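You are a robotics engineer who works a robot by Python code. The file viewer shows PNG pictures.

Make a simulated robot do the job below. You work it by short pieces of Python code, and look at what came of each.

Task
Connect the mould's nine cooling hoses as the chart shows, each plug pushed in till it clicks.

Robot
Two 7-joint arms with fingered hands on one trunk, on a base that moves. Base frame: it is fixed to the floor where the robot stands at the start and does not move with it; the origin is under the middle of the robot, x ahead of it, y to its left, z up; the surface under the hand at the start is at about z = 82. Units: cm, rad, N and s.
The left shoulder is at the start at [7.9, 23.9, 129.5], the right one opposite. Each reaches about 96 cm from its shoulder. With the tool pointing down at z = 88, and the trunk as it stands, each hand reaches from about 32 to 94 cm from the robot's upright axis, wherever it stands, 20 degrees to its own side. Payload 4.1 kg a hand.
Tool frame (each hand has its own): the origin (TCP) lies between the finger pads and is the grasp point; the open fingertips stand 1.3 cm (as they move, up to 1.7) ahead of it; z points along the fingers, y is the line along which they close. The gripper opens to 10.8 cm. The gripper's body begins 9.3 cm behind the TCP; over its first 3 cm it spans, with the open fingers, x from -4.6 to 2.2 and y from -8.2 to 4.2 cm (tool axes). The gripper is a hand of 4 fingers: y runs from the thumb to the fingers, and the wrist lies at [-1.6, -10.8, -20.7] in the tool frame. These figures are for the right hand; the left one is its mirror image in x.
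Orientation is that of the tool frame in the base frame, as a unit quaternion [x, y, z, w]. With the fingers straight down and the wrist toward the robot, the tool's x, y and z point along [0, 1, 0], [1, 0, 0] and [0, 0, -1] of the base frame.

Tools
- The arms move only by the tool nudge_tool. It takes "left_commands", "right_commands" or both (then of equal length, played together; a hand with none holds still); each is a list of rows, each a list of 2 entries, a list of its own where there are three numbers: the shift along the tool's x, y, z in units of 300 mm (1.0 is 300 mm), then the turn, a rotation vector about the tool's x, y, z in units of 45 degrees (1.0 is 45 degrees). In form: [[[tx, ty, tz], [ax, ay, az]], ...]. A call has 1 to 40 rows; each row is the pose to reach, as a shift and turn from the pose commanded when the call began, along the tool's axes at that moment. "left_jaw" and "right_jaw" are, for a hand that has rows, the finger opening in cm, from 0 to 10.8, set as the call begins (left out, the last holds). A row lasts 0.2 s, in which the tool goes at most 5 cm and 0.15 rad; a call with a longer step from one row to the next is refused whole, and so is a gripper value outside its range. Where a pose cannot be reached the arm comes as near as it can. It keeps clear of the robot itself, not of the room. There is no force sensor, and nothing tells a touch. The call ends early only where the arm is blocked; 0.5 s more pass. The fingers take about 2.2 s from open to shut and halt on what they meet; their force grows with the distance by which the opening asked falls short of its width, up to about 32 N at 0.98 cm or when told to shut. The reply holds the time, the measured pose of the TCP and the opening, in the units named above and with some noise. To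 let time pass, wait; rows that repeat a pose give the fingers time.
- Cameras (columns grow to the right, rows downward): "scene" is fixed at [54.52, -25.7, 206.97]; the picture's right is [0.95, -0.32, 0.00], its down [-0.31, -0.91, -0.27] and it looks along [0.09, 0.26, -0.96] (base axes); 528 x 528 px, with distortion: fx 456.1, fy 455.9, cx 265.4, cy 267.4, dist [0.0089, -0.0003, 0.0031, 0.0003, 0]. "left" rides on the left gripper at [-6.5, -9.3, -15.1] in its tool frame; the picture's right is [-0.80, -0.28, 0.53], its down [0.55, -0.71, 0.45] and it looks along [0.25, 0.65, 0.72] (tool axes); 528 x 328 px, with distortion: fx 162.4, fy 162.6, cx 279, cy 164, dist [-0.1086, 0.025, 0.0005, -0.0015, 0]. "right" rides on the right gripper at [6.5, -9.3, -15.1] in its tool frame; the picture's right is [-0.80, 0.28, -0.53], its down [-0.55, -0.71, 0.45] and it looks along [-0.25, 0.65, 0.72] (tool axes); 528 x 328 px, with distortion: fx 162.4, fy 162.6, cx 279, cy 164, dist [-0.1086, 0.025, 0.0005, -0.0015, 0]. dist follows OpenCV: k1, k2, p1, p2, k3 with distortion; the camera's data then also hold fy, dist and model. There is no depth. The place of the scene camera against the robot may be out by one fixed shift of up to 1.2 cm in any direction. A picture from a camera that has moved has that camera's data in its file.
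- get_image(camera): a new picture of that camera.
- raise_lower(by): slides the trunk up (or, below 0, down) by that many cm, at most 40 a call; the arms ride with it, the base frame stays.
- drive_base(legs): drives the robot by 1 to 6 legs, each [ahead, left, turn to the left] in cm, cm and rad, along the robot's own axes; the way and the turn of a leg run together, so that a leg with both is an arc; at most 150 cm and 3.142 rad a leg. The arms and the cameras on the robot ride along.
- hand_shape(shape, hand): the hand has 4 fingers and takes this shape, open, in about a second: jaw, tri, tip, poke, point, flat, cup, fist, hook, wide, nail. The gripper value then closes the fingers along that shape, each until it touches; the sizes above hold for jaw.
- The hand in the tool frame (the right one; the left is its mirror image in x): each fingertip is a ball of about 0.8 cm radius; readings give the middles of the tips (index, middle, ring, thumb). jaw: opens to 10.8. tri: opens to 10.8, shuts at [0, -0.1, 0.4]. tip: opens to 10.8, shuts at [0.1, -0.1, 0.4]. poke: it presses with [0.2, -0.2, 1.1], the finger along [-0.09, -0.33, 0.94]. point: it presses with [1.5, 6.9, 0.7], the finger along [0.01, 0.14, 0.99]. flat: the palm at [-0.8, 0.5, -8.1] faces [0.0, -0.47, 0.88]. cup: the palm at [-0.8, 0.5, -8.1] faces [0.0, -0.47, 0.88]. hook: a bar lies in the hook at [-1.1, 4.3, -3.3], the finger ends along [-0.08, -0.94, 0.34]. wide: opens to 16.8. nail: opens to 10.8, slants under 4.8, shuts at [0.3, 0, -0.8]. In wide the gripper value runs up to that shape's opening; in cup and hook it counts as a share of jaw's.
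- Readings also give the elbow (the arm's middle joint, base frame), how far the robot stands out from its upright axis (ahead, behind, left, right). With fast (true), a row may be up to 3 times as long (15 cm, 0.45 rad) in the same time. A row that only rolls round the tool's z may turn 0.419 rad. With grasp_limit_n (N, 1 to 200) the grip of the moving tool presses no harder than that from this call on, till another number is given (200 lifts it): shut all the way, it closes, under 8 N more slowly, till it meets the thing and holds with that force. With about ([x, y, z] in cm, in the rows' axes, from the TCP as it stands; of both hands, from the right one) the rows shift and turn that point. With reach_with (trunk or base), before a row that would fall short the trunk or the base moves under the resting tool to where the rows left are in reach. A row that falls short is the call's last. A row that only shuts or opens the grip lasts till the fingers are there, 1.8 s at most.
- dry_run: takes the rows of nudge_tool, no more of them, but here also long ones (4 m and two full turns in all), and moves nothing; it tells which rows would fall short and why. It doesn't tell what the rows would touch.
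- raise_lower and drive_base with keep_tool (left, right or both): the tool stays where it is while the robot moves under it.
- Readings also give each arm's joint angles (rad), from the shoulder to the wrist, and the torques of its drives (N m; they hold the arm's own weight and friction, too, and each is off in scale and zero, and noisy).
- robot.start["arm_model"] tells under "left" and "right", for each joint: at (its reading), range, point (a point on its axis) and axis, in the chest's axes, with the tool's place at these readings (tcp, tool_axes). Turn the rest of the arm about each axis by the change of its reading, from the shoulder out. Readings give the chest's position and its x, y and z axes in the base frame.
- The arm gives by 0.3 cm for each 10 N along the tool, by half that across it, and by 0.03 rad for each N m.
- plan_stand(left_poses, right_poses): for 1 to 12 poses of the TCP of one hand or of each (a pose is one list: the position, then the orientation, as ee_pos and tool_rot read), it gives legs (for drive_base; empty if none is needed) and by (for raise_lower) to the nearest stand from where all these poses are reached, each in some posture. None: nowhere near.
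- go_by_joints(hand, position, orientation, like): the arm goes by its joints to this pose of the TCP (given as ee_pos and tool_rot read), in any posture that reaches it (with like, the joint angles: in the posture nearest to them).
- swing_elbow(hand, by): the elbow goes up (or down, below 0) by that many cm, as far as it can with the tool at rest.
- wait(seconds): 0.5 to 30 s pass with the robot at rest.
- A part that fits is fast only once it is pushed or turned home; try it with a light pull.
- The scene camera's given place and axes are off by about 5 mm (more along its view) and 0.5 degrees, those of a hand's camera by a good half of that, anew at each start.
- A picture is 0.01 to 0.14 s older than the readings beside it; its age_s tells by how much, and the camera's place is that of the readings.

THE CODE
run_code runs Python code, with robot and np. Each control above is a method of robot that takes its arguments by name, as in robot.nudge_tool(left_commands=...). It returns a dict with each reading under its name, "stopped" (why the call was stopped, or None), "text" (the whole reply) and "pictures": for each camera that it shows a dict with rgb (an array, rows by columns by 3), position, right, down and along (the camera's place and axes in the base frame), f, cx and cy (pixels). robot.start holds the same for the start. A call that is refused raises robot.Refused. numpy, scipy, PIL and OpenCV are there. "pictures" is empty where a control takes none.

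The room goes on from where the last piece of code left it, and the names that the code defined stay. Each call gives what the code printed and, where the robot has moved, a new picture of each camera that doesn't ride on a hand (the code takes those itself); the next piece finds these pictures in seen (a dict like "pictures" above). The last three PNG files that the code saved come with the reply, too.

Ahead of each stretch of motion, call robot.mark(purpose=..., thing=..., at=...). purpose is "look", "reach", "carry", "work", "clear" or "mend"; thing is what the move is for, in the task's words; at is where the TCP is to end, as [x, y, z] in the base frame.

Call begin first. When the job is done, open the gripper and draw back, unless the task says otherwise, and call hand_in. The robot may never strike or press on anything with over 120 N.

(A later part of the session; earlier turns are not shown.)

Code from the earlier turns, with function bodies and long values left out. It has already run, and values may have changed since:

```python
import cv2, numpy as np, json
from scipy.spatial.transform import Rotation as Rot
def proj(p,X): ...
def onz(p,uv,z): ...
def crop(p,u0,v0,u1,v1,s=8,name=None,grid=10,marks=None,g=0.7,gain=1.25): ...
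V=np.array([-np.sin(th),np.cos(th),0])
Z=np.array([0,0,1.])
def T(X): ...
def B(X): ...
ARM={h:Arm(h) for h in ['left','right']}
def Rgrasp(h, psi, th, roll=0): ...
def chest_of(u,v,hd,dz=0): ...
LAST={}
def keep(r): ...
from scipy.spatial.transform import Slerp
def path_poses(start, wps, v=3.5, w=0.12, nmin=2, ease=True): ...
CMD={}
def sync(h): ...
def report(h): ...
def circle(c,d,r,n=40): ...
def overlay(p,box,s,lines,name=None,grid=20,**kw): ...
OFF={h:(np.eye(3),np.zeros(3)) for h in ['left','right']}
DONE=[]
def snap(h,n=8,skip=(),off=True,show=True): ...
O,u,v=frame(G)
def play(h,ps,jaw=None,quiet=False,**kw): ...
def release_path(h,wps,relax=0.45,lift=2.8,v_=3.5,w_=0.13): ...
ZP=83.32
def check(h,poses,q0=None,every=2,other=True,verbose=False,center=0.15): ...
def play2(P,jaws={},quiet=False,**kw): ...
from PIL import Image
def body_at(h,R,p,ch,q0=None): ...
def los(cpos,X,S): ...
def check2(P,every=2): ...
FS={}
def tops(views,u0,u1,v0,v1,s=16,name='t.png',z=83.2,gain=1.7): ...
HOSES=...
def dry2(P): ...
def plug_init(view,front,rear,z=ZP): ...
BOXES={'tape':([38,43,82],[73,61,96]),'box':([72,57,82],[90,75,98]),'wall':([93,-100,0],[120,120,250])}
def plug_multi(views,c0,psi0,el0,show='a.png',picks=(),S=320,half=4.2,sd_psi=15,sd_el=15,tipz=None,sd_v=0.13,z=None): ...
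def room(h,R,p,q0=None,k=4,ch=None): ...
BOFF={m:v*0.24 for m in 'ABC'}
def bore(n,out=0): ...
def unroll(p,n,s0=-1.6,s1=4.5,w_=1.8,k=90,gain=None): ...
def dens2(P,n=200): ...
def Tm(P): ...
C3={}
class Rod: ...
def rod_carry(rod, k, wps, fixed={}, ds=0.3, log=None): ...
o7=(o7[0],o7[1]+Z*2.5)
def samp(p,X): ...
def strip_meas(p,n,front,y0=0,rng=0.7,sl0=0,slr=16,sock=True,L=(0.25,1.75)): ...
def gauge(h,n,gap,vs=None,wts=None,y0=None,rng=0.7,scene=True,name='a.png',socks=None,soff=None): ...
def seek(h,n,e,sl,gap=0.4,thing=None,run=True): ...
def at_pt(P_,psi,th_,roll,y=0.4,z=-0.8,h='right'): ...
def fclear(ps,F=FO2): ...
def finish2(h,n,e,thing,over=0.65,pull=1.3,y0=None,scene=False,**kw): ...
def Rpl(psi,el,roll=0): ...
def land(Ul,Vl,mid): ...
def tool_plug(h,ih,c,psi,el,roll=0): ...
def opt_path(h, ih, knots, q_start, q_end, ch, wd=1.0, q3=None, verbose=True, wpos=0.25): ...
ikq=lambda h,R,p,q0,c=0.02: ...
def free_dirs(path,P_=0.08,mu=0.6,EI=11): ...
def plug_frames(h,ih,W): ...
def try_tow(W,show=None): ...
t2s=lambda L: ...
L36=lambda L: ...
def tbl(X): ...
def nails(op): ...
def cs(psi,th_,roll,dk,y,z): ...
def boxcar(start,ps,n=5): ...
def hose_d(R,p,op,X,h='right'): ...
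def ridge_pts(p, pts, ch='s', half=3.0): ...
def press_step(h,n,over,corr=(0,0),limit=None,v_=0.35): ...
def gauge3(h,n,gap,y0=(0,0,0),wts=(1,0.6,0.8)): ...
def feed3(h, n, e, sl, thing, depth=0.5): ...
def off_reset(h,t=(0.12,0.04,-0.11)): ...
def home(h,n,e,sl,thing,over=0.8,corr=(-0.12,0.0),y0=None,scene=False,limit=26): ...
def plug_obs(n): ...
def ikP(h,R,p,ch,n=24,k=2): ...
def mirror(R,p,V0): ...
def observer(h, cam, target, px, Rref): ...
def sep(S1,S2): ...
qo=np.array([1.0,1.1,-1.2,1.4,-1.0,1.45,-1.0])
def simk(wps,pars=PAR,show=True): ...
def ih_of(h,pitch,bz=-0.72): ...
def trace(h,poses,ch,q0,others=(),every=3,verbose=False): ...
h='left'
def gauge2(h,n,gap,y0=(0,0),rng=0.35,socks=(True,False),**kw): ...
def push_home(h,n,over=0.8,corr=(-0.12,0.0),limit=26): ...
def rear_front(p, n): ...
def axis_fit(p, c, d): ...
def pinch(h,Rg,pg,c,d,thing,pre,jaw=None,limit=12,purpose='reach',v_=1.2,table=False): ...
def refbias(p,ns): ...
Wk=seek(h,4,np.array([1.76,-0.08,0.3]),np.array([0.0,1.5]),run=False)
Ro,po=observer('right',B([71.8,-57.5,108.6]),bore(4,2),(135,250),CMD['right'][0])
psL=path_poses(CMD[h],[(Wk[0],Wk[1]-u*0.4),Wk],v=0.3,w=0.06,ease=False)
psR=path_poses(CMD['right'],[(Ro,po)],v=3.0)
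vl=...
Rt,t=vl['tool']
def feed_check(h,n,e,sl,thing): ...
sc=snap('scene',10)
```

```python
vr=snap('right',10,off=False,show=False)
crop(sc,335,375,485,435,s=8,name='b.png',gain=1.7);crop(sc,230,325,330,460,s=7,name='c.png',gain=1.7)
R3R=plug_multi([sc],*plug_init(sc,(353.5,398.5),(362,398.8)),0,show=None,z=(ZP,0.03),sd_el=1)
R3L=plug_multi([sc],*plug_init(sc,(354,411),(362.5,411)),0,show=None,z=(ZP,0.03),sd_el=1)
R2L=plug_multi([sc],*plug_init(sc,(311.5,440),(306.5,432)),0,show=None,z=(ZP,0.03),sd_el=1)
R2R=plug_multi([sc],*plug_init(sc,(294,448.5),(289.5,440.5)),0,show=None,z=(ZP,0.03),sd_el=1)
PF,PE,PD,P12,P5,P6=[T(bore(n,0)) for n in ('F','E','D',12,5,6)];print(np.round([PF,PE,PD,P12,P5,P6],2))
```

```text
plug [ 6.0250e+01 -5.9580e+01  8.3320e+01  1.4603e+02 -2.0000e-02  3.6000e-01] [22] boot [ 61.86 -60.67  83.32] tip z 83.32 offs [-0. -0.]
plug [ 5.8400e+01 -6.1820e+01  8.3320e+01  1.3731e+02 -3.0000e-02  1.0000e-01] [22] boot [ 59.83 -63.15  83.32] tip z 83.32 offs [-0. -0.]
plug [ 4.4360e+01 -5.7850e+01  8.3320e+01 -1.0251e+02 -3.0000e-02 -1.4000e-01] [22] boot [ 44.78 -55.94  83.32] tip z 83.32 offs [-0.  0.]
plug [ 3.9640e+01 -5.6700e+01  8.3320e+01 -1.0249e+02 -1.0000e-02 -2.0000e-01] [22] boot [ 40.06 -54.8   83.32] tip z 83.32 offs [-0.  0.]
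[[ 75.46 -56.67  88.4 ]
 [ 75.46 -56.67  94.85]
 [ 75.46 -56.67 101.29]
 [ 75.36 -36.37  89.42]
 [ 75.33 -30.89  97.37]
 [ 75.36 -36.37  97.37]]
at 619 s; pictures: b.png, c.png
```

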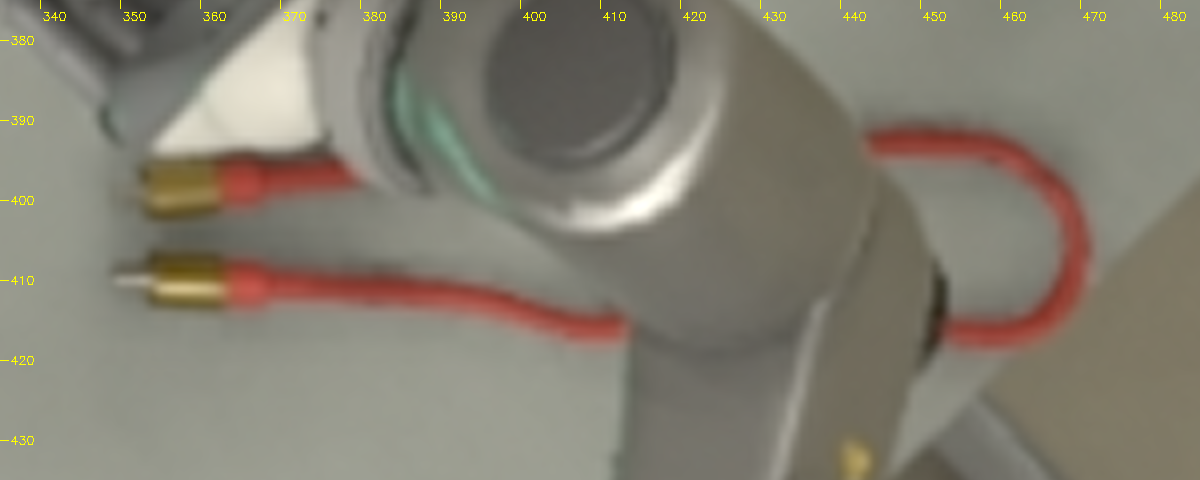

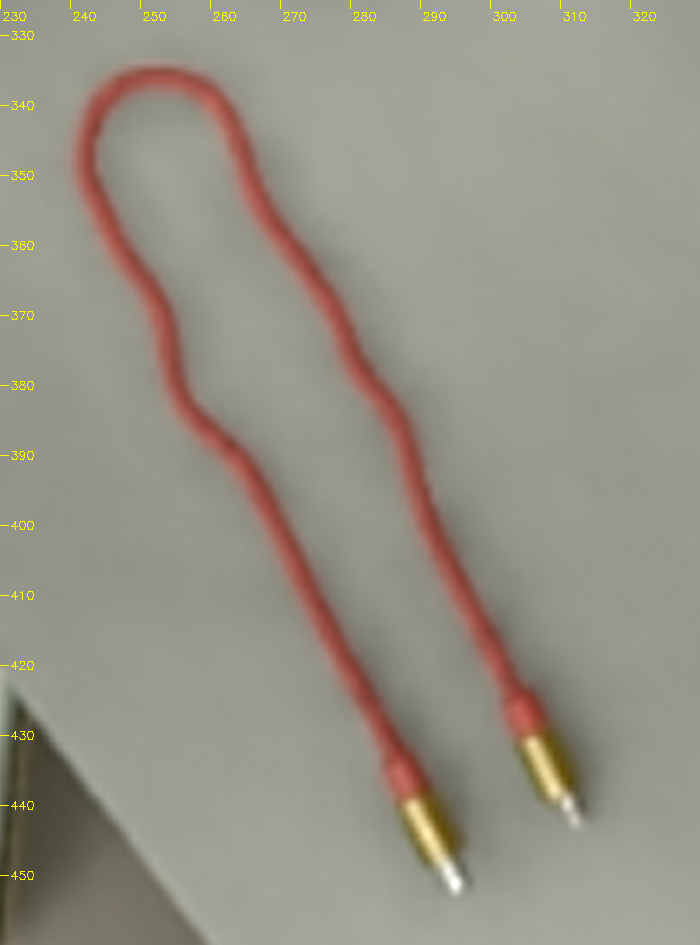

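```python
PARS=((0.05,0.6,11),(0.05,0.9,15),(0.1,0.7,11))
OBR=[(dens2(C3['k3'],24),0.35),plug_obs(11)]
R2C=Tm(onz(sc,np.array([(304,426),(292,401),(286,385),(279,375),(267,356),(261,340),(252,336),(243,341),(242,350),(252,368),(256,383),(264,391),(276,415),(287,435)],float),82.85))
def plot2(logs,obs,name='a.png',s=6.5):
    ims=[]
    for log in logs:
        im=np.full((int(80*s),int(78*s),3),255,np.uint8);f=lambda X:np.c_[(-10-X[:,1])*s,(88-X[:,0])*s].astype(np.int32);g=lambda X:np.c_[(-10-X[:,1])*s,(79-(X[:,2]-82.5))*s].astype(np.int32)
        cv2.polylines(im,[f(np.array([[31,35],[31,-80],[88,-80]]))],False,(150,150,150),1)
        for a,b_ in [(-3,-42),(-52.5,-61)]: cv2.polylines(im,[f(np.array([[88,a],[76.5,a],[76.5,b_],[88,b_]]))],False,(90,90,90),2)
        for O in obs: cv2.polylines(im,[f(O)],False,(0,0,0),2);cv2.polylines(im,[g(O)],False,(0,0,0),1)
        for i,X in enumerate(log):
            k=i/max(len(log)-1,1);col=(int(255*k),int(190*(1-k)*(k>0)),int(255*(1-k)));wd=2 if i in(0,len(log)-1) else 1
            for pr in (f,g):
                cv2.polylines(im,[pr(X)],False,col,wd,cv2.LINE_AA)
                for e_ in (X[:2],X[-2:]): cv2.polylines(im,[pr(e_)],False,col,wd+2)
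        ims.append(im)
    while len(ims)%3 and len(ims)>3: ims.append(ims[0]*0+255)
    Image.fromarray(np.vstack([np.hstack(ims[i:i+3]) for i in range(0,len(ims),3)])).save(name)
def into(P_): return [((P_[0]-4.1,P_[1],P_[2]),0,0,0),((P_[0]-1.2,P_[1],P_[2]),0,0,0)]
def sim2(mk,k,wps,obs,pars=PARS):
    logs=[];rds=[]
    for P_,mu_,EI_ in pars:
        rd=mk(P_,mu_,EI_);rd.obs=obs
        for i in range(5): rd.step()
        log=[];out=rod_carry(rd,k,wps,log=log,ds=0.4);logs.append(log);rds.append((rd,out[0]))
        print((P_,mu_,EI_),'Mmax',out[1],'end',out[2],'free',[np.round(x,1).tolist() for x in rd.plug(1-k)],'minV',round(min(X[:,1].min() for X in log)),'minU',round(min(X[:,0].min() for X in log)))
    return logs,rds
mk3=lambda P_,mu_,EI_:Rod(np.array([58.6,-61.6]),141,L=57,n=22,EI=EI_,P=P_,mu=mu_)
B1=[((58,-57.5,86),135,3,0),((53,-50,87),110,3,0),((54,-43,88),65,3,0),((61,-43,88.4),15,0,0),((68,-51,88.4),-8,0,0)]+into(PF)
B2=[((60,-58.5,86),130,3,0),((61,-55,87),85,3,0),((65,-54.5,88),40,0,0),((69,-56,88.4),10,0,0)]+into(PF)
L1,rd1=sim2(mk3,1,B1,OBR);L2,rd2=sim2(mk3,1,B2,OBR);plot2(L1+L2,[o[0] for o in OBR]+[R2C])
```

```text
(0.05, 0.6, 11) Mmax [0.3 0.8 2.3] end [ 0.2 -0.5  0.3] free [[43.5, -64.2, 83.3], 168.0, 2.7] minV -81 minU 41
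(0.05, 0.9, 15) Mmax [0.5 1.  3.1] end [ 0.5  0.2 -1.1] free [[44.3, -64.9, 83.3], 174.6, 2.6] minV -81 minU 42
(0.1, 0.7, 11) Mmax [0.3 0.8 2.4] end [ 0.3 -0.  -0.2] free [[47.7, -65.1, 83.3], 171.8, 1.9] minV -81 minU 45
(0.05, 0.6, 11) Mmax [0.2 0.9 2.4] end [ 0.2 -0.8  1.7] free [[54.2, -62.1, 83.3], 131.6, 2.7] minV -81 minU 53
(0.05, 0.9, 15) Mmax [0.3 1.1 3.3] end [ 0.3 -1.   2.4] free [[54.7, -62.2, 83.3], 130.3, 2.7] minV -81 minU 53
(0.1, 0.7, 11) Mmax [0.2 0.8 2.6] end [ 0.2 -0.7  1.8] free [[56.2, -62.8, 83.3], 124.1, 1.9] minV -81 minU 55
at 619 s; pictures: a.png
```

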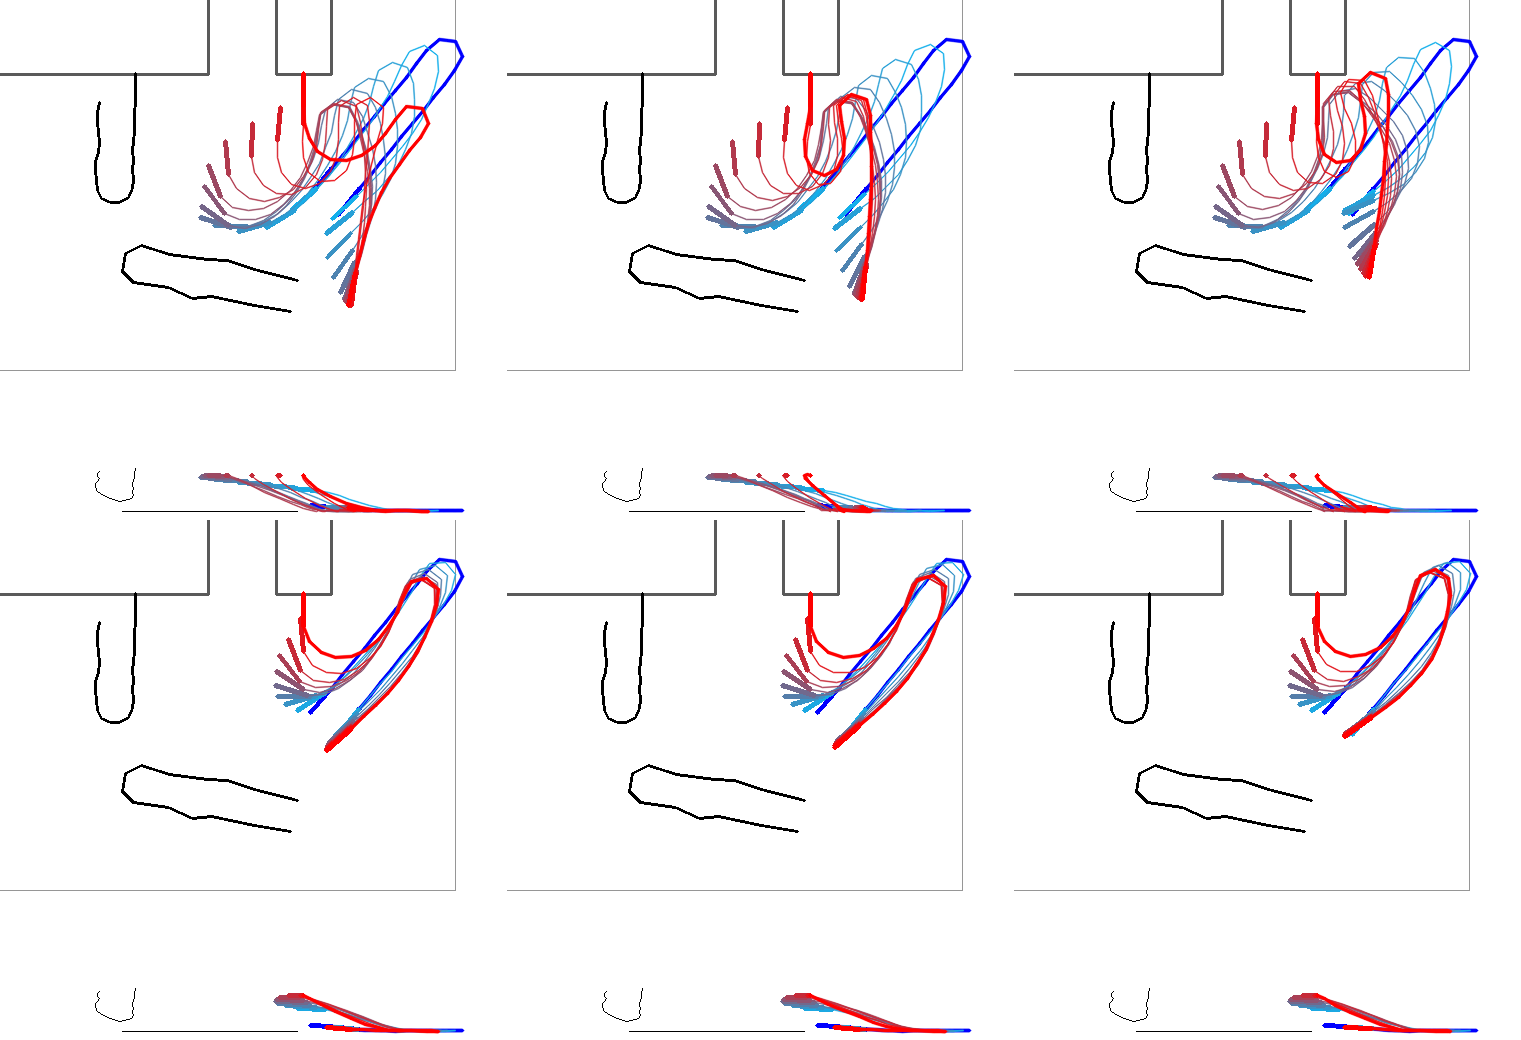

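```python
import copy
logs=[]
for rd,hold in rd2:
    rd=copy.deepcopy(rd);c0,p0_,_=rd.plug(0);log=[]
    wp=[(c0+[-1.5,2,3],p0_-5,3,0),((50,-50,87),100,3,0),((54,-40,88.5),50,3,0),((63,-36.8,89.4),10,0,0)]+into(P12)
    out=rod_carry(rd,0,wp,fixed={1:hold},log=log,ds=0.4);logs.append(log);print(out[1:],round(min(X[:,0].min() for X in log)))
A1=[((56.5,-59.5,85.5),135,3,0),((50,-50,86.5),105,3,0),((53,-40,88),55,3,0),((63,-36.8,89.4),10,0,0)]+into(P12)
LA,rdA=sim2(mk3,0,A1,OBR);plot2(logs+LA,[o[0] for o in OBR]+[R2C])
for VB in (-48,-52):
    chb=chest_of(2.6,VB,0,dz=-10.8);print('base',VB)
    for nm,psi_,th_,roll,P_,q0 in [('r3R',146,12,0,[61.9,-60.7,82.6],[1.7,0.3,-1.8,0.9,-0.6,1.5,1.6]),('r3R',146,6,0,[61.9,-60.7,82.6],[1.7,0.3,-1.8,0.9,-0.6,1.5,1.6]),('r3R',140,6,-5,[61.9,-60.7,82.6],[1.7,0.3,-1.8,0.9,-0.6,1.5,1.6]),('r3L',130,11,0,[55.7,-63.6,82.6],[1.7,0.3,-1.8,0.9,-0.6,1.5,1.6]),('F',0,12,0,[72,-56.7,87.6],[1.8,0.1,-1.9,0.8,-1.5,1.7,-0.6]),('D',0,12,0,[72,-56.7,100.5],[1.8,0.1,-1.9,0.8,-1.5,1.7,-0.6]),('12',0,12,0,[72,-36.4,88.6],[1.8,0.4,-1.9,1.2,-1.5,1.6,-0.5]),('5',0,12,0,[72,-30.9,96.6],[1.8,0.4,-1.9,1.2,-1.5,1.6,-0.5]),('r2L',-100,11,0,[44.8,-56,82.6],[1.6,0.4,-1.6,1.8,-2.2,1.2,-1.4])]:
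        R=Rgrasp('left',psi_,th_,roll);q,e=ARM['left'].ik(chb[1].T@(B(P_)-chb[0]),chb[1].T@R,np.array(q0),it=120,center=0.05)
        print(' ',nm,th_,round(e,3),q.round(1),room('left',R,B(P_),q,3,chb))
```

```text
(array([0. , 0.6, 1.1]), array([ 0. , -0.6,  0.7])) 44
(array([0. , 0.8, 1.5]), array([-0. , -0.8,  0.9])) 44
(array([0. , 0.5, 1.1]), array([ 0. , -0.5,  0.7])) 44
(0.05, 0.6, 11) Mmax [0.  0.7 1.3] end [ 0.  -0.7  0.7] free [[69.7, -32.1, 83.3], 63.5, 2.8] minV -81 minU 46
(0.05, 0.9, 15) Mmax [0.1 0.9 1.7] end [ 0.  -0.8  0.9] free [[70.2, -33.5, 83.3], 59.5, 2.7] minV -81 minU 45
(0.1, 0.7, 11) Mmax [0.  0.6 1.4] end [-0.  -0.5  0.8] free [[68.0, -38.4, 83.3], 70.9, 1.9] minV -81 minU 44
base -48
  r3R 12 0.0 [ 1.4  0.  -1.8  0.4 -0.6  1.4  1.5] (0.4, [(-1.8, ('wrist', 'sD')), (-1.6, ('w6', 'return')), (-1.4, ('w6', 'sD'))])
  r3R 6 0.0 [ 1.4  0.2 -1.7  0.7 -0.7  1.2  1.5] (0.56, [(-0.1, ('w6', 'return')), (0.3, ('wrist', 'sD')), (0.8, ('w6', 'sD'))])
  r3R 6 0.0 [ 1.4  0.1 -1.7  0.6 -0.7  1.3  1.5] (0.52, [(-1.0, ('w6', 'return')), (-0.1, ('w6', 'sD')), (0.4, ('wrist', 'sD'))])
  r3L 11 0.0 [ 1.4  0.  -1.8  0.6 -0.7  1.4  1.4] (0.43, [(0.7, ('w6', 'sD')), (3.9, ('wrist', 'sD')), (5.0, ('fore', 'sD'))])
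  F 12 0.0 [ 1.7 -0.2 -1.8  0.3 -1.6  1.7 -0.7] (0.25, [(3.0, ('dip', 'sF')), (3.2, ('mcp', 'sE')), (3.3, ('wrist', 'sE'))])
  D 12 0.0 [ 1.9 -0.  -1.9  0.5 -1.5  1.8 -0.7] (0.23, [(3.0, ('dip', 'sD')), (3.6, ('thumbIP', 'sD')), (4.0, ('pip', 'return'))])
  12 12 0.0 [ 1.7  0.4 -1.9  1.1 -1.6  1.5 -0.5] (0.49, [(1.2, ('mid', 'p11')), (1.5, ('dip', 'p11')), (1.9, ('pip', 'p11'))])
  5 12 0.0 [ 1.8  0.6 -1.9  1.3 -1.6  1.5 -0.6] (0.47, [(1.2, ('mid', 'p4')), (1.6, ('dip', 'p4')), (1.9, ('pip', 'p4'))])
  r2L 11 0.0 [ 1.6  0.4 -1.7  2.1 -2.5  1.3 -1. ] (0.37, [(20.9, ('elbow', 'h_k1')), (23.4, ('fore', 'h_k1')), (24.1, ('ring', 'h_k3'))])
base -52
  r3R 12 0.0 [ 1.4  0.2 -1.7  0.6 -0.6  1.4  1.5] (0.58, [(-1.8, ('w6', 'return')), (-1.8, ('wrist', 'sD')), (-1.4, ('w6', 'sD'))])
  r3R 6 0.0 [ 1.4  0.3 -1.7  0.8 -0.7  1.2  1.5] (0.68, [(-0.1, ('w6', 'return')), (0.3, ('wrist', 'sD')), (0.8, ('w6', 'sD'))])
  r3R 6 0.0 [ 1.4  0.2 -1.7  0.8 -0.7  1.3  1.5] (0.64, [(-1.1, ('w6', 'return')), (-0.1, ('w6', 'sD')), (0.4, ('wrist', 'sD'))])
  r3L 11 0.0 [ 1.4  0.2 -1.7  0.8 -0.7  1.4  1.4] (0.56, [(0.6, ('w6', 'sD')), (3.9, ('wrist', 'sD')), (4.7, ('fore', 'sD'))])
  F 12 0.0 [ 1.7  0.  -1.9  0.6 -1.6  1.6 -0.6] (0.37, [(3.0, ('dip', 'sF')), (3.0, ('w6', 'return')), (3.2, ('mcp', 'sE'))])
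  D 12 0.0 [ 1.9  0.1 -1.9  0.7 -1.4  1.7 -0.6] (0.29, [(3.0, ('dip', 'sD')), (3.6, ('thumbIP', 'sD')), (4.0, ('pip', 'return'))])
  12 12 0.0 [ 1.7  0.5 -1.9  1.2 -1.7  1.5 -0.5] (0.52, [(1.2, ('mid', 'p11')), (1.5, ('dip', 'p11')), (1.9, ('pip', 'p11'))])
  5 12 0.0 [ 1.8  0.7 -1.9  1.3 -1.6  1.5 -0.6] (0.48, [(1.2, ('mid', 'p4')), (1.6, ('dip', 'p4')), (1.9, ('pip', 'p4'))])
  r2L 11 0.0 [ 1.5  0.5 -1.7  2.2 -2.5  1.3 -1. ] (0.32, [(20.2, ('elbow', 'h_k1')), (22.7, ('fore', 'h_k1')), (24.1, ('ring', 'h_k3'))])
at 619 s; pictures: a.png
```

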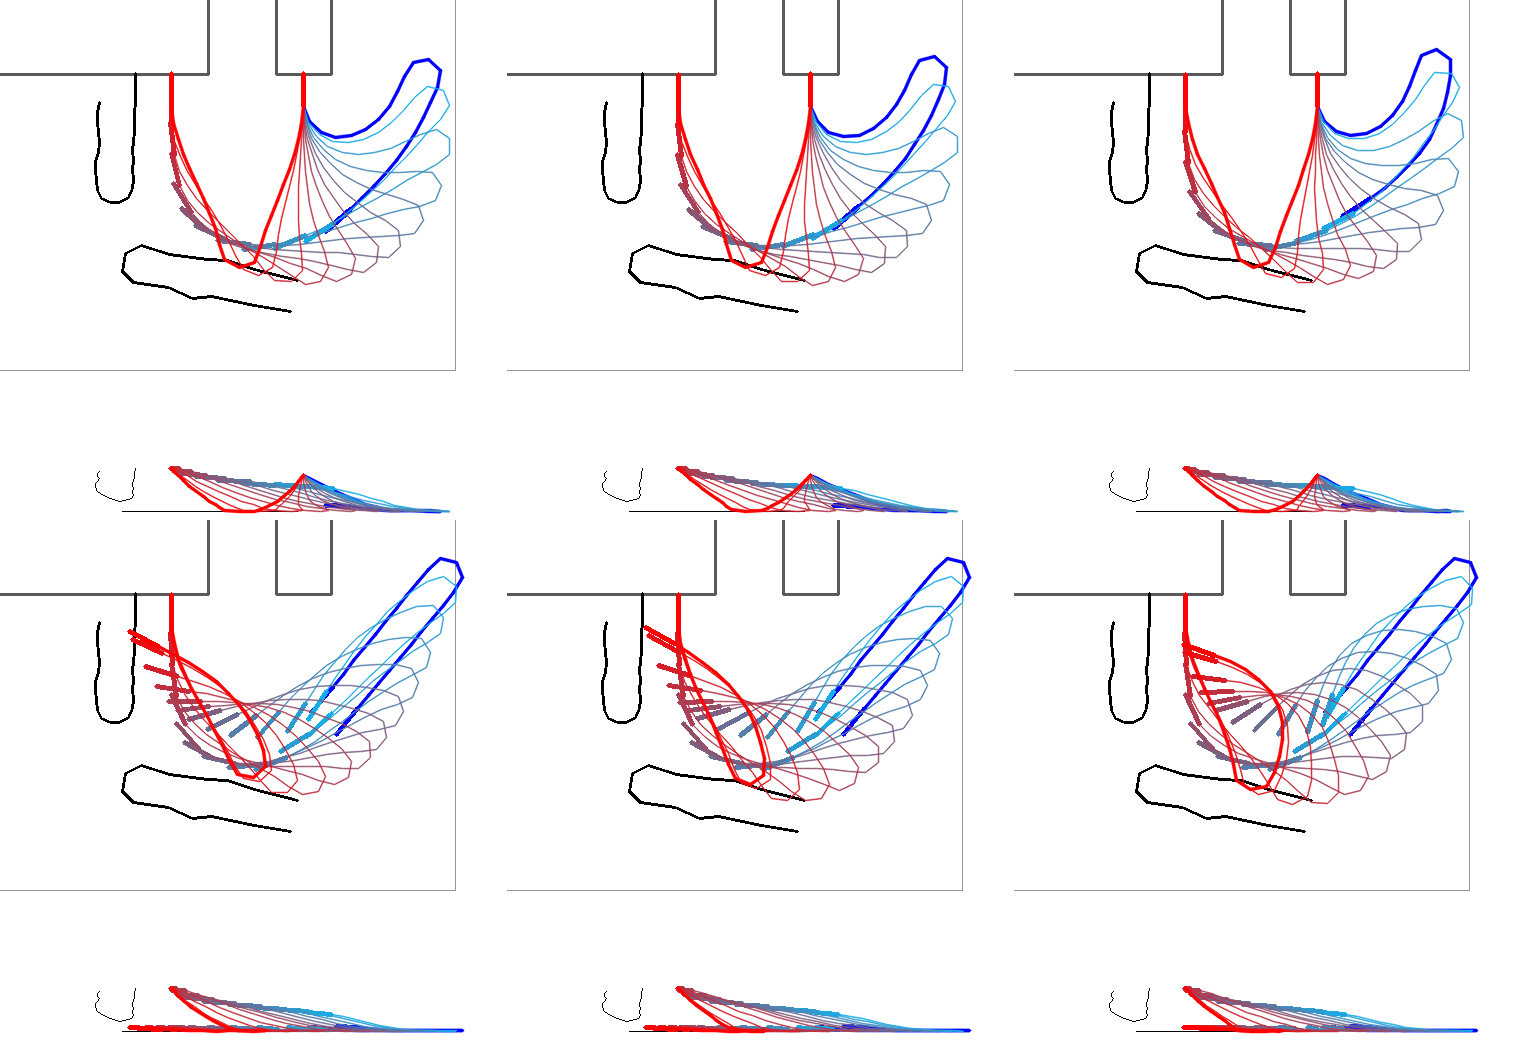

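```python
HOSES['k1']=[[72,-19.9,97.4],[66,-19.6,96.5],[60,-19,94],[57.5,-22,92.5],[60,-25.3,94],[66,-25.4,96.5],[72,-25.4,97.4]]
VB=-50;chb=chest_of(2.6,VB,0,dz=-10.8);qR=np.array(LAST['right_joint angles']);qL=np.array(LAST['left_joint angles']);DV=V*(VB+28.7)
RR,pR=CMD['right']
seq=[(RR,pR+DV),(Rgrasp('right',52,0),B([65.4,-65.7,87])),(Rgrasp('right',52,0),B([65.4,-65.7,82.7])),(Rgrasp('right',36,0),B([70,-60,82.7])),(Rgrasp('right',80,5),B([68,-58,87])),(Rgrasp('right',122,11),B([66,-55,82.6])),(Rgrasp('right',80,12),B([64,-54,86])),(Rgrasp('right',30,12),B([66,-55.5,87.5])),(Rgrasp('right',0,12),B([72,-56.7,87.6]))]
trace('right',path_poses(seq[0],seq[1:]),chb,qR,verbose=True)
works=[body_at('right',R_,p_,chb,np.array(q_)) for (R_,p_),q_ in [(seq[3],[1.6,0.5,-1.7,1.5,-2,1.3,-1]),(seq[5],[1.2,1,-1.5,1.8,-1.9,0.8,-2.5]),(seq[7],[1.8,0.5,-1.9,1.2,-1.6,1.6,-0.6]),(seq[8],[1.8,0.5,-1.9,1.2,-1.6,1.6,-0.6])]]
for cam in [(69.5,-27,103),(70,-22,106),(69.5,-17,107)]:
    Ro,po=observer('left',B(cam),bore('F',2),(420,250),o7[0]);S=body_at('left',Ro,po,chb,qo);q,e=ARM['left'].ik(chb[1].T@(po-chb[0]),chb[1].T@Ro,qo,it=80,center=0.05)
    print(cam,T(po).round(1),q.round(1),round(e,3),room('left',Ro,po,qo,3,chb),[float(sep(S,w_)) for w_ in works],'los',round(los(B(cam),bore('F',2.5),works[3]),1))
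```

```text
0 [ 61. -67.  98.] [ 1.2  1.1 -1.4  1.4 -0.9  1.3 -1.1] 0.68
3 [ 63. -67.  98.] [ 1.4  1.1 -1.5  1.4 -1.1  1.4 -1.2] 0.63
6 [ 64. -66.  96.] [ 1.5  1.  -1.5  1.4 -1.3  1.4 -1.2] 0.64
9 [ 65. -66.  94.] [ 1.6  0.9 -1.6  1.5 -1.5  1.3 -1.2] 0.68
12 [ 65. -66.  90.] [ 1.6  0.8 -1.7  1.6 -1.8  1.3 -1.1] 0.7
15 [ 65. -66.  84.] [ 1.6  0.7 -1.8  1.7 -2.1  1.3 -1. ] 0.7
18 [ 70. -60.  83.] [ 1.6  0.5 -1.8  1.3 -2.   1.4 -1. ] 0.59
21 [ 70. -59.  85.] [ 1.6  0.6 -1.8  1.5 -2.1  1.2 -1.1] 0.75
24 [ 68. -58.  87.] [ 1.6  0.7 -1.8  1.6 -2.1  1.  -1.3] 0.71
27 [ 67. -57.  86.] [ 1.6  0.8 -1.8  1.7 -2.2  0.8 -1.6] 0.69
30 [ 66. -55.  83.] [ 1.5  0.8 -1.9  1.6 -1.9  0.4 -2.1] 0.71
33 [ 65. -55.  83.] [ 1.5  0.8 -1.8  1.7 -2.2  0.6 -1.8] 0.69
36 [ 64. -54.  85.] [ 1.5  0.8 -1.6  1.8 -2.3  1.  -1.4] 0.54
39 [ 64. -54.  87.] [ 1.5  0.7 -1.6  1.8 -2.3  1.3 -1.1] 0.55
42 [ 65. -55.  87.] [ 1.5  0.6 -1.6  1.7 -2.2  1.5 -0.8] 0.54
45 [ 66. -56.  88.] [ 1.6  0.5 -1.7  1.5 -2.   1.6 -0.6] 0.45
48 [ 70. -56.  88.] [ 1.6  0.4 -1.8  1.2 -1.8  1.6 -0.5] 0.4
50 [ 72. -57.  88.] [ 1.6  0.3 -1.8  1.  -1.7  1.6 -0.5] 0.39
margin 0.39 ik 0.0 dq 0.41 [((2.4, 50), ('w6', 'return')), ((2.6, 50), ('cam', 'top')), ((2.8, 24), ('mcp', 'sE')), ((3.0, 18), ('mcp', 'return'))] []
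(69.5, -27, 103) [ 60.  -37.9  90.8] [ 1.1  1.  -1.2  1.5 -1.1  1.2 -0.8] 0.0 (0.77, [(2.5, ('wrist', 'h_k1')), (3.0, ('mcp', 'h_k1')), (3.2, ('pip', 'h_k3'))]) [11.0, 15.7, 10.1, 9.6] los 0.3
(70, -22, 106) [ 60.  -32.5  93.8] [ 1.1  1.1 -1.2  1.5 -1.1  1.3 -0.9] 0.0 (0.66, [(-0.6, ('mcp', 'h_k1')), (0.9, ('wrist', 'h_k1')), (1.7, ('pip', 'h_k1'))]) [14.7, 21.2, 12.0, 11.1] los 0.4
(69.5, -17, 107) [ 59.5 -27.9  95.1] [ 1.1  1.2 -1.2  1.5 -1.   1.4 -1. ] 0.0 (0.62, [(-0.7, ('pip', 'h_k1')), (-0.4, ('dip', 'h_k1')), (-0.3, ('mcp', 'h_k1'))]) [19.1, 26.0, 15.8, 14.6] los 0.3
at 619 s; pictures: none, as the robot has not moved
```

```python
import inspect
r=robot.get_image(camera='scene');p=r['pictures']['scene']
Image.fromarray(p['rgb']).resize((1056,1056),Image.BICUBIC).save('a.png')
print(r['text'][:1500])
```

```text
taken
at 619 s; pictures: a.png
```

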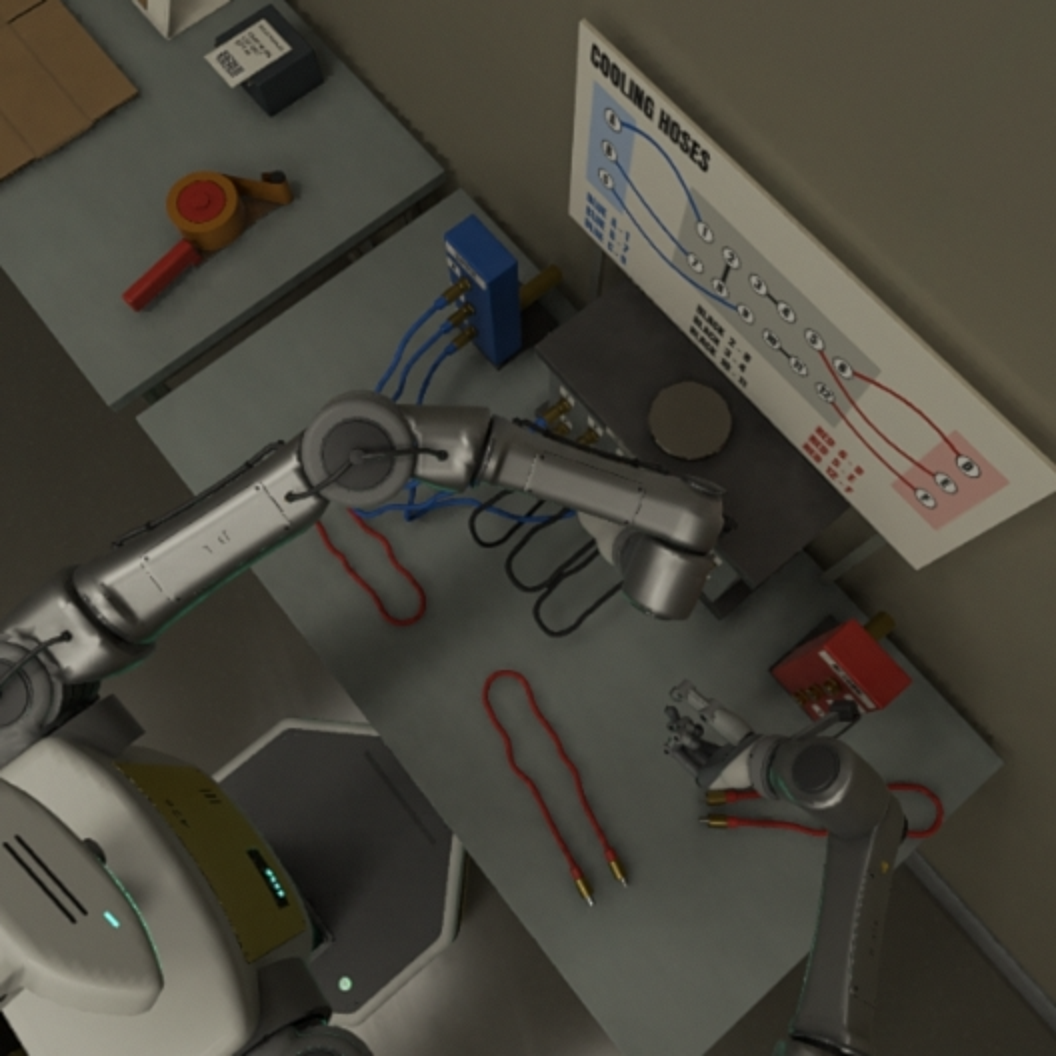

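```python
print(T(CMD['left'][1]),T(CMD['right'][1]),OFF)
print(o7)
```

```text
[ 71.67478242 -25.46088663  96.23622944] [ 61.01759094 -45.95735458  98.04075011] {'left': (array([[ 0.99997517,  0.00116719, -0.00694912],
       [-0.0011516 ,  0.99999681,  0.00224699],
       [ 0.00695172, -0.00223893,  0.99997333]]), array([0.0897391 , 0.05322798, 0.26534744])), 'right': (array([[ 9.99998429e-01, -1.76619602e-03, -1.50427300e-04],
       [ 1.76577261e-03,  9.99994605e-01, -2.76980533e-03],
       [ 1.55318507e-04,  2.76953536e-03,  9.99996153e-01]]), array([-0.04078143,  0.33293768,  0.03612566]))}
(array([[-0.84425041, -0.4783785 ,  0.2416511 ],
       [-0.40668077,  0.27813825, -0.87020105],
       [ 0.34907306, -0.83294245, -0.42936567]]), array([45.90850989, 48.0111055 , 96.4851157 ]))
at 619 s; pictures: none, as the robot has not moved
```

```python
h='left';R_,p_=CMD[h]
print(T(R_[:,2]),T(R_[:,0]),T(R_[:,1]))
Robs,pobs=observer('left',B((69.5,-27,103)),bore('F',2),(420,250),o7[0]);print('obs',T(pobs),np.degrees(Rot.from_matrix(Robs@R_.T).magnitude()))
# after the drive the hand is 21.3 further right: it should then be at about the observer's place, higher
for tgt in [(64,-25,102),(63,-22,103),(62,-18,103)]:
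    ps=release_path(h,[(R_,B(tgt))]);check(h,ps)
print(LAST['chest position'],T(np.array(LAST['chest position'])))
print([ (k,LAST[k]) for k in LAST if 'robot' in k or 'stands' in k])
for k,X in HOSES.items(): print(k,X[:,0].min().round(1),X[:,2].max().round(1),X[:,1].min().round(1),X[:,1].max().round(1))
```

```text
[ 2.16311934e-01  7.92306989e-04 -9.76323983e-01] [-0.9763156  -0.00404753 -0.21631336] [-4.12308462e-03  9.99991495e-01 -1.01986801e-04]
obs [ 59.95520892 -37.88554037  90.80654337] 70.85872741675277
rows 9 margin 0.28 ik err 0.0 q end [1.97, 0.45, -1.84, 1.35, -1.45, 1.71, -0.34]
   [(1.0, ('mid', 'p3'), 0), (1.3, ('dip', 'p4'), 0), (1.6, ('pip', 'p3'), 0), (1.6, ('ring', 'h_k1'), 2), (2.2, ('thumbIP', 'p4'), 2), (2.7, ('wrist', 'h_k1'), 0), (3.0, ('mid', 'h_k1'), 4)]
rows 9 margin 0.28 ik err 0.0 q end [1.98, 0.53, -1.84, 1.45, -1.46, 1.7, -0.33]
   [(1.0, ('mid', 'p3'), 0), (1.3, ('dip', 'p4'), 0), (1.6, ('pip', 'p3'), 0), (1.6, ('ring', 'h_k1'), 2), (2.2, ('thumbIP', 'p4'), 2), (2.7, ('wrist', 'h_k1'), 0), (3.3, ('dip', 'p3'), 4)]
rows 10 margin 0.29 ik err 0.0 q end [1.99, 0.63, -1.87, 1.57, -1.48, 1.67, -0.31]
   [(1.0, ('mid', 'p3'), 0), (1.3, ('dip', 'p4'), 0), (1.6, ('pip', 'p3'), 0), (1.6, ('ring', 'h_k1'), 2), (2.2, ('thumbIP', 'p4'), 2), (2.7, ('wrist', 'h_k1'), 0), (3.2, ('dip', 'p3'), 4)]
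[12.81, -25.81, 118.06] [  2.80980621 -28.6767709  118.06      ]
[('robot x, y, heading', [11.64, -25.87, 0.366]), ('stands out', [74.5, 28.9, 30.3, 59.7])]
Traceback (most recent call last):
  File "code390", line 9, in <module>
    for k,X in HOSES.items(): print(k,X[:,0].min().round(1),X[:,2].max().round(1),X[:,1].min().round(1),X[:,1].max().round(1))
                                      ~^^^^^
TypeError: list indices must be integers or slices, not tuple
at 619 s; pictures: none, as the robot has not moved
```

```python
h='left';R_,p_=CMD[h]
Rh=Slerp([0,1],Rot.from_matrix([R_,Robs]))([0.35]).as_matrix()[0]
ps=release_path(h,[(Rh,B((61.5,-21,103.5)))]);check(h,ps)
robot.mark(purpose='clear',thing='black hose plug in port 4',at=ps[-1][1].round(1).tolist())
r=play(h,ps,jaw=2.1)
if not r['stopped']:
    robot.mark(purpose='reach',thing='red hose for 12-F',at=B((61,-67,98)).round(1).tolist())
    r=keep(robot.drive_base(legs=[[-0.1,-21.3,0]]));print(r['stopped'],r['robot x, y, heading'],T(np.array(r['chest position'])))
    for h in ('left','right'): sync(h);off_reset(h);report(h)
```

```text
rows 10 margin 0.3 ik err 0.0 q end [1.85, 0.79, -1.68, 1.54, -1.32, 1.54, -0.4]
   [(1.0, ('mid', 'p3'), 0), (1.3, ('dip', 'p4'), 0), (1.6, ('pip', 'p3'), 0), (1.6, ('ring', 'h_k1'), 2), (2.2, ('thumbIP', 'p4'), 2), (2.7, ('wrist', 'h_k1'), 0), (3.3, ('mcp', 'top'), 0)]
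left t 621.8 T [ 61.66 -20.89 103.56] err [0.19 0.11 0.04] [0.14 0.12 0.09] [ 1. -3. -0.] w 2.21 tips [-0.23, 1.86, -0.76] [-0.08, -1.88, -0.89] 
  q [1.77, 0.78, -1.54, 1.54, -1.4, 1.64, -0.37] tau [23.22, 8.13, 8.54, -1.99, 0.9, 0.3, 0.06] chest z 118.15
None [19.57, -45.86, 0.371] [  2.51189294 -49.99005895 118.04      ]
left t 623.9 T [ 61.6  -42.22 103.65] err [-0.02  0.   -0.02] [ 0.02 -0.    0.02] [2. 1. 1.] w 2.21 tips [-0.23, 1.86, -0.76] [-0.08, -1.88, -0.89] 
  q [1.77, 0.78, -1.54, 1.54, -1.4, 1.64, -0.37] tau [23.5, 8.98, 8.47, -2.23, 0.75, 0.26, 0.09] chest z 118.04
right t 623.9 T [ 61.15 -67.31  97.85] err [0.04 0.12 0.01] [-0.04 -0.12 -0.01] [ 0. -0. -1.] w 2.44 tips [0.15, 1.99, -0.71] [0.04, -1.96, -0.93] 
  q [1.21, 1.16, -1.36, 1.44, -0.83, 1.33, -1.09] tau [19.2, 9.2, 9.41, -0.41, 1.14, -0.06, -0.1] chest z 118.04
at 624 s; pictures: scene
```

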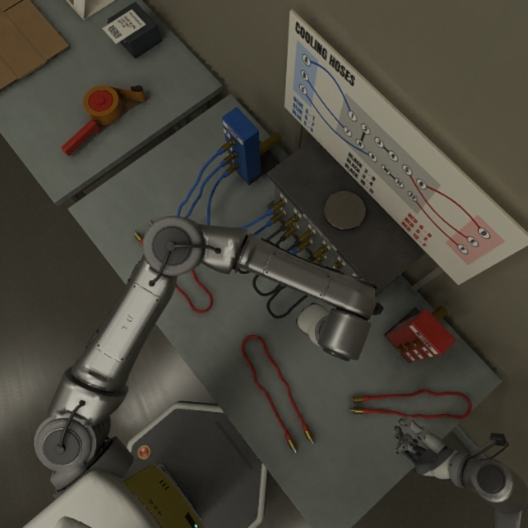

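```python
sc=snap('scene',n=12);aL=snap('left',n=8);aR=snap('right',n=8)
tops([sc],50,90,-85,-45,s=22,name='a.png')
Image.fromarray(np.vstack([crop(aL,0,0,528,328,s=2,gain=1.8,grid=50),crop(aR,0,0,528,328,s=2,gain=1.8,grid=50)])).save('b.png')
crop(sc,230,180,360,310,s=8,name='c.png',gain=1.8)
```

```text
left edges 47 22 mad 0.11 corr [-0.04 -0.03 -0.2 ] [-0.6  1.5  3.6] bias [ 0.25 -0.29]
  off [ 0.02 -0.03  0.18] [-0.5  0.7 -2.8]
  right edges 20 15 mad 0.09 corr [-0.17  0.29  0.09] [-0.4  1.7 -3.9] bias [ 0.64 -0.34]
  off [-0.    0.43  0.12] [ 2.1 -0.9  3.3]
at 624 s; pictures: a.png, b.png, c.png
```

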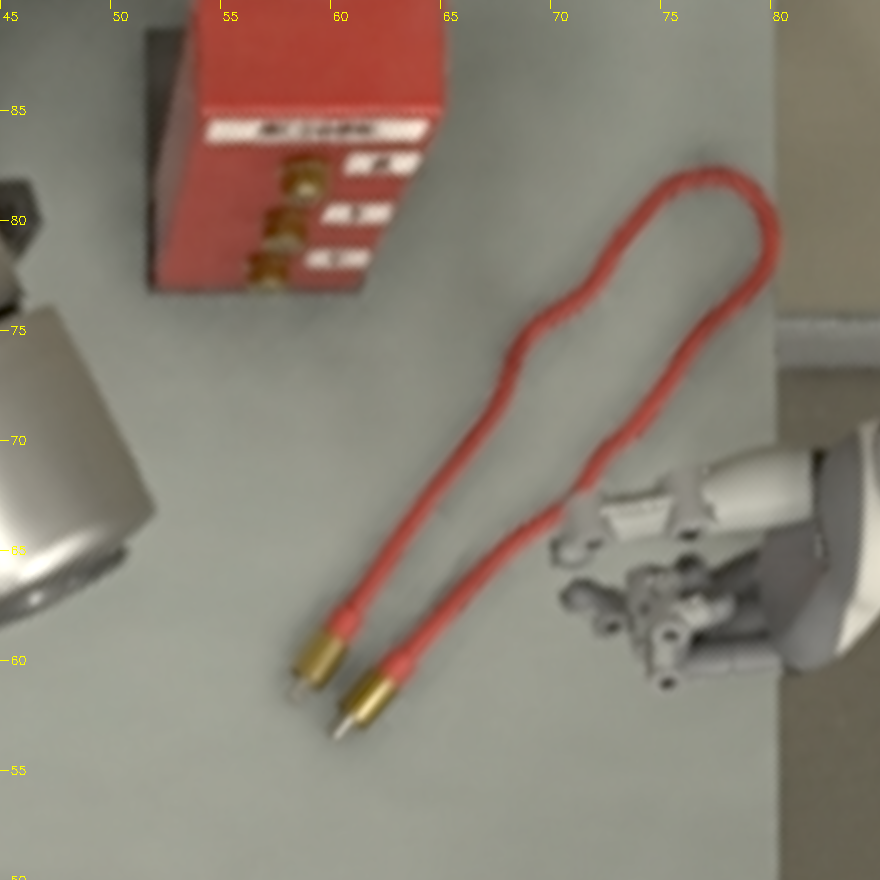

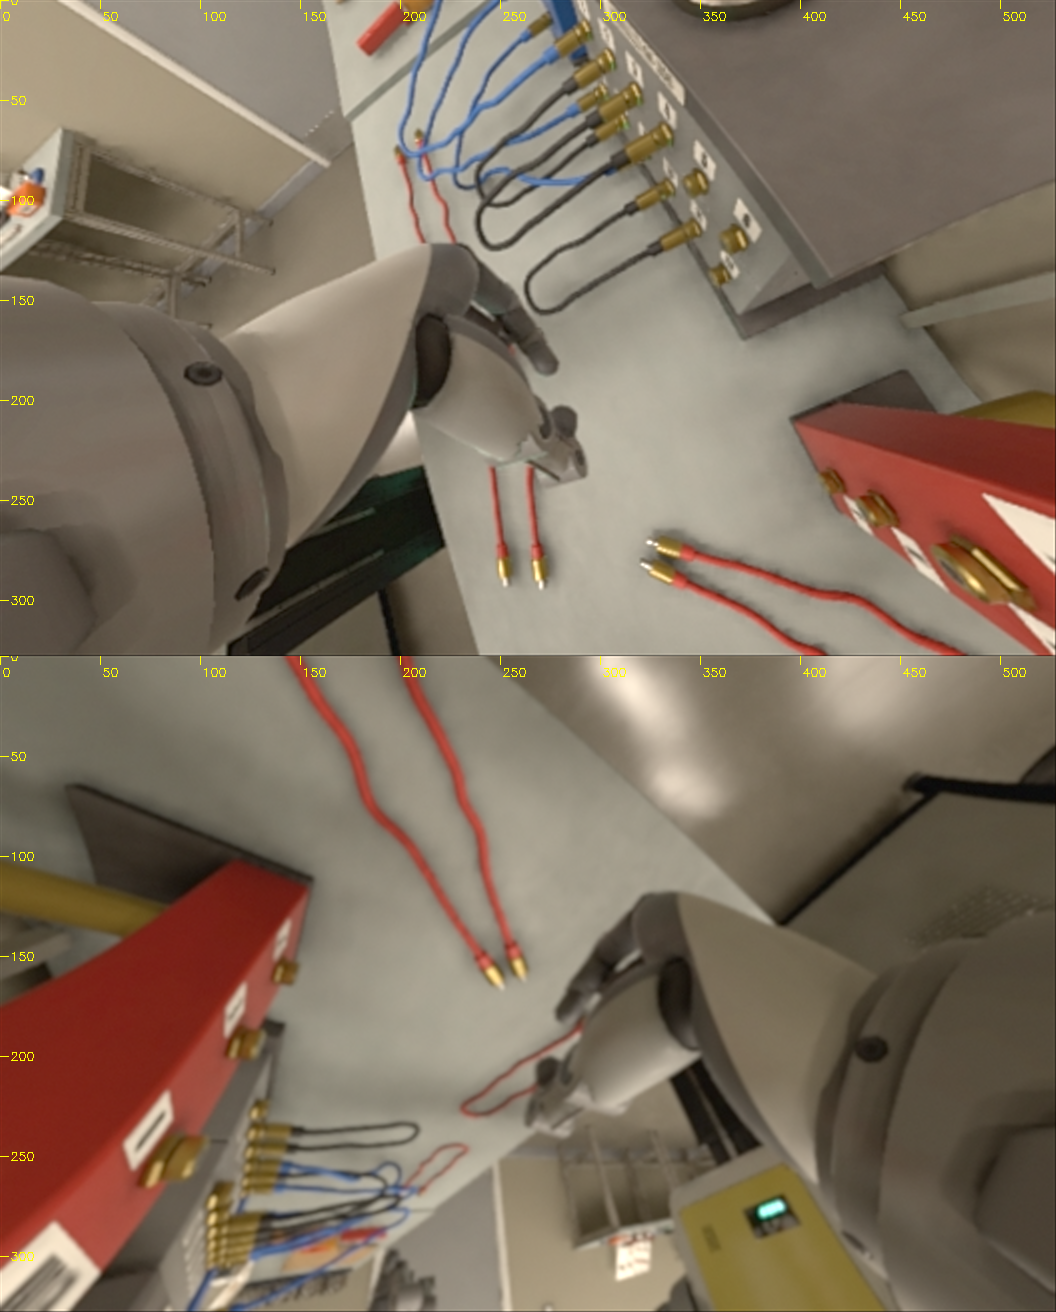

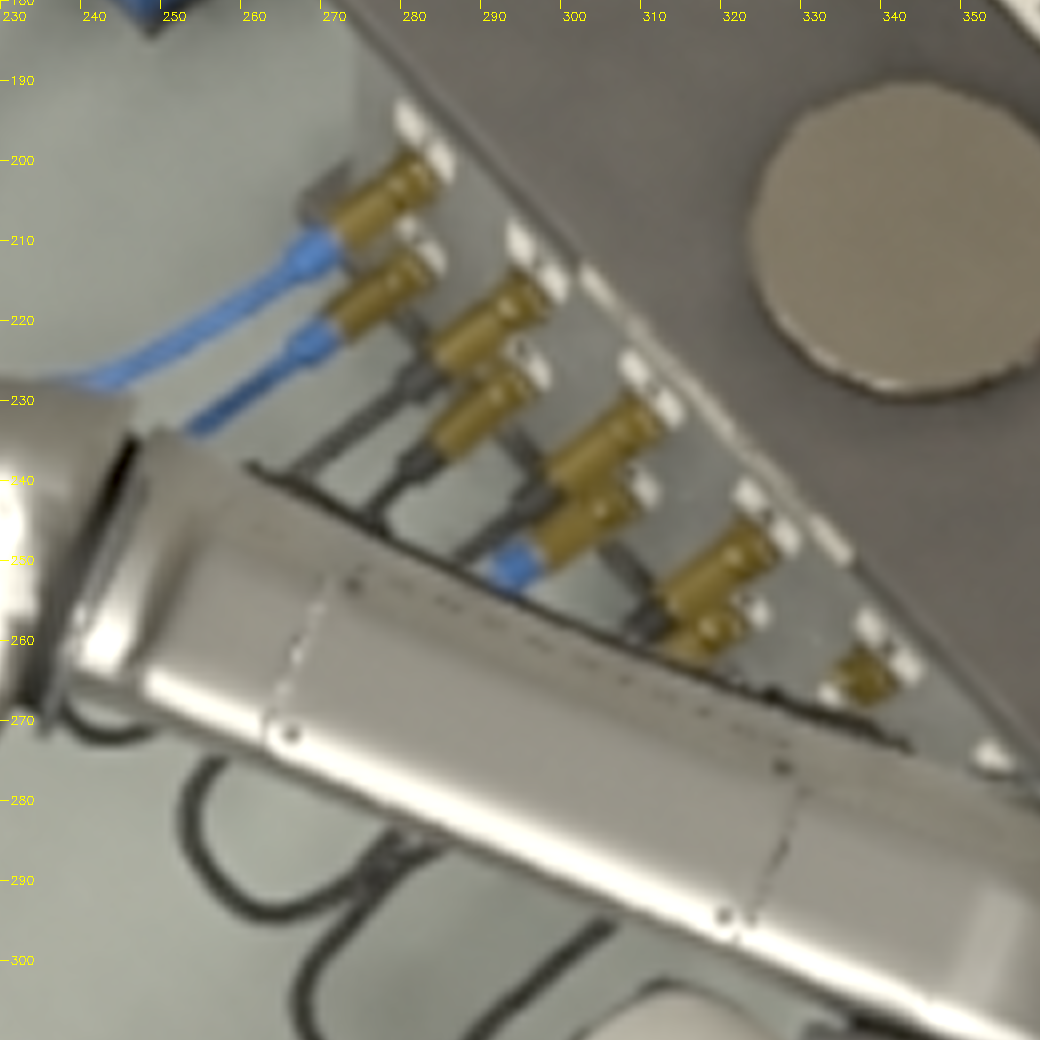

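```python
print(T(aL['position']),T(aR['position']),room('left',*CMD['left']),room('right',*CMD['right']))
print(BOFF, BOXES)
def sock_lines(n):
    return [(circle(bore(n,0),u,0.85),(0,255,255)),(circle(bore(n,-1.3),u,0.85),(0,255,255)),(circle(bore(n,0),u,0.35),(255,0,255))]
ims=[]
for p in (aL,aR):
    row=[]
    for n in 'FED':
        c=proj(p,bore(n,-0.5)).ravel();hw=22 if n!='D' else 32
        row.append(overlay(p,(c[0]-hw,c[1]-hw,c[0]+hw,c[1]+hw),176/hw,sock_lines(n),gain=1.8)[:350,:350])
    ims.append(np.hstack(row))
Image.fromarray(np.vstack(ims)).save('a.png')
```

```text
[ 67.71450592 -44.14193098 121.56123615] [ 71.95825713 -78.4027972  108.67728325] (0.39, [(13.5, ('thumbIP', 'top')), (13.7, ('dip', 'top')), (13.7, ('pip', 'top')), (13.9, ('thenar', 'top'))]) (0.67, [(14.5, ('thumbIP', 'return')), (15.0, ('thenar', 'return')), (17.4, ('cam', 'return')), (17.4, ('dip', 'return'))])
{'A': array([-0.08631978,  0.22393949,  0.        ]), 'B': array([-0.08631978,  0.22393949,  0.        ]), 'C': array([-0.08631978,  0.22393949,  0.        ]), 'D': array([ 0.07912647, -0.20527787, -0.        ]), 'E': array([ 0.07912647, -0.20527787, -0.        ]), 'F': array([ 0.07912647, -0.20527787, -0.        ])} {'tape': ([38, 43, 82], [73, 61, 92]), 'box': ([72, 57, 82], [90, 75, 98]), 'wall': ([93, -100, 0], [120, 120, 250])}
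at 624 s; pictures: a.png
```

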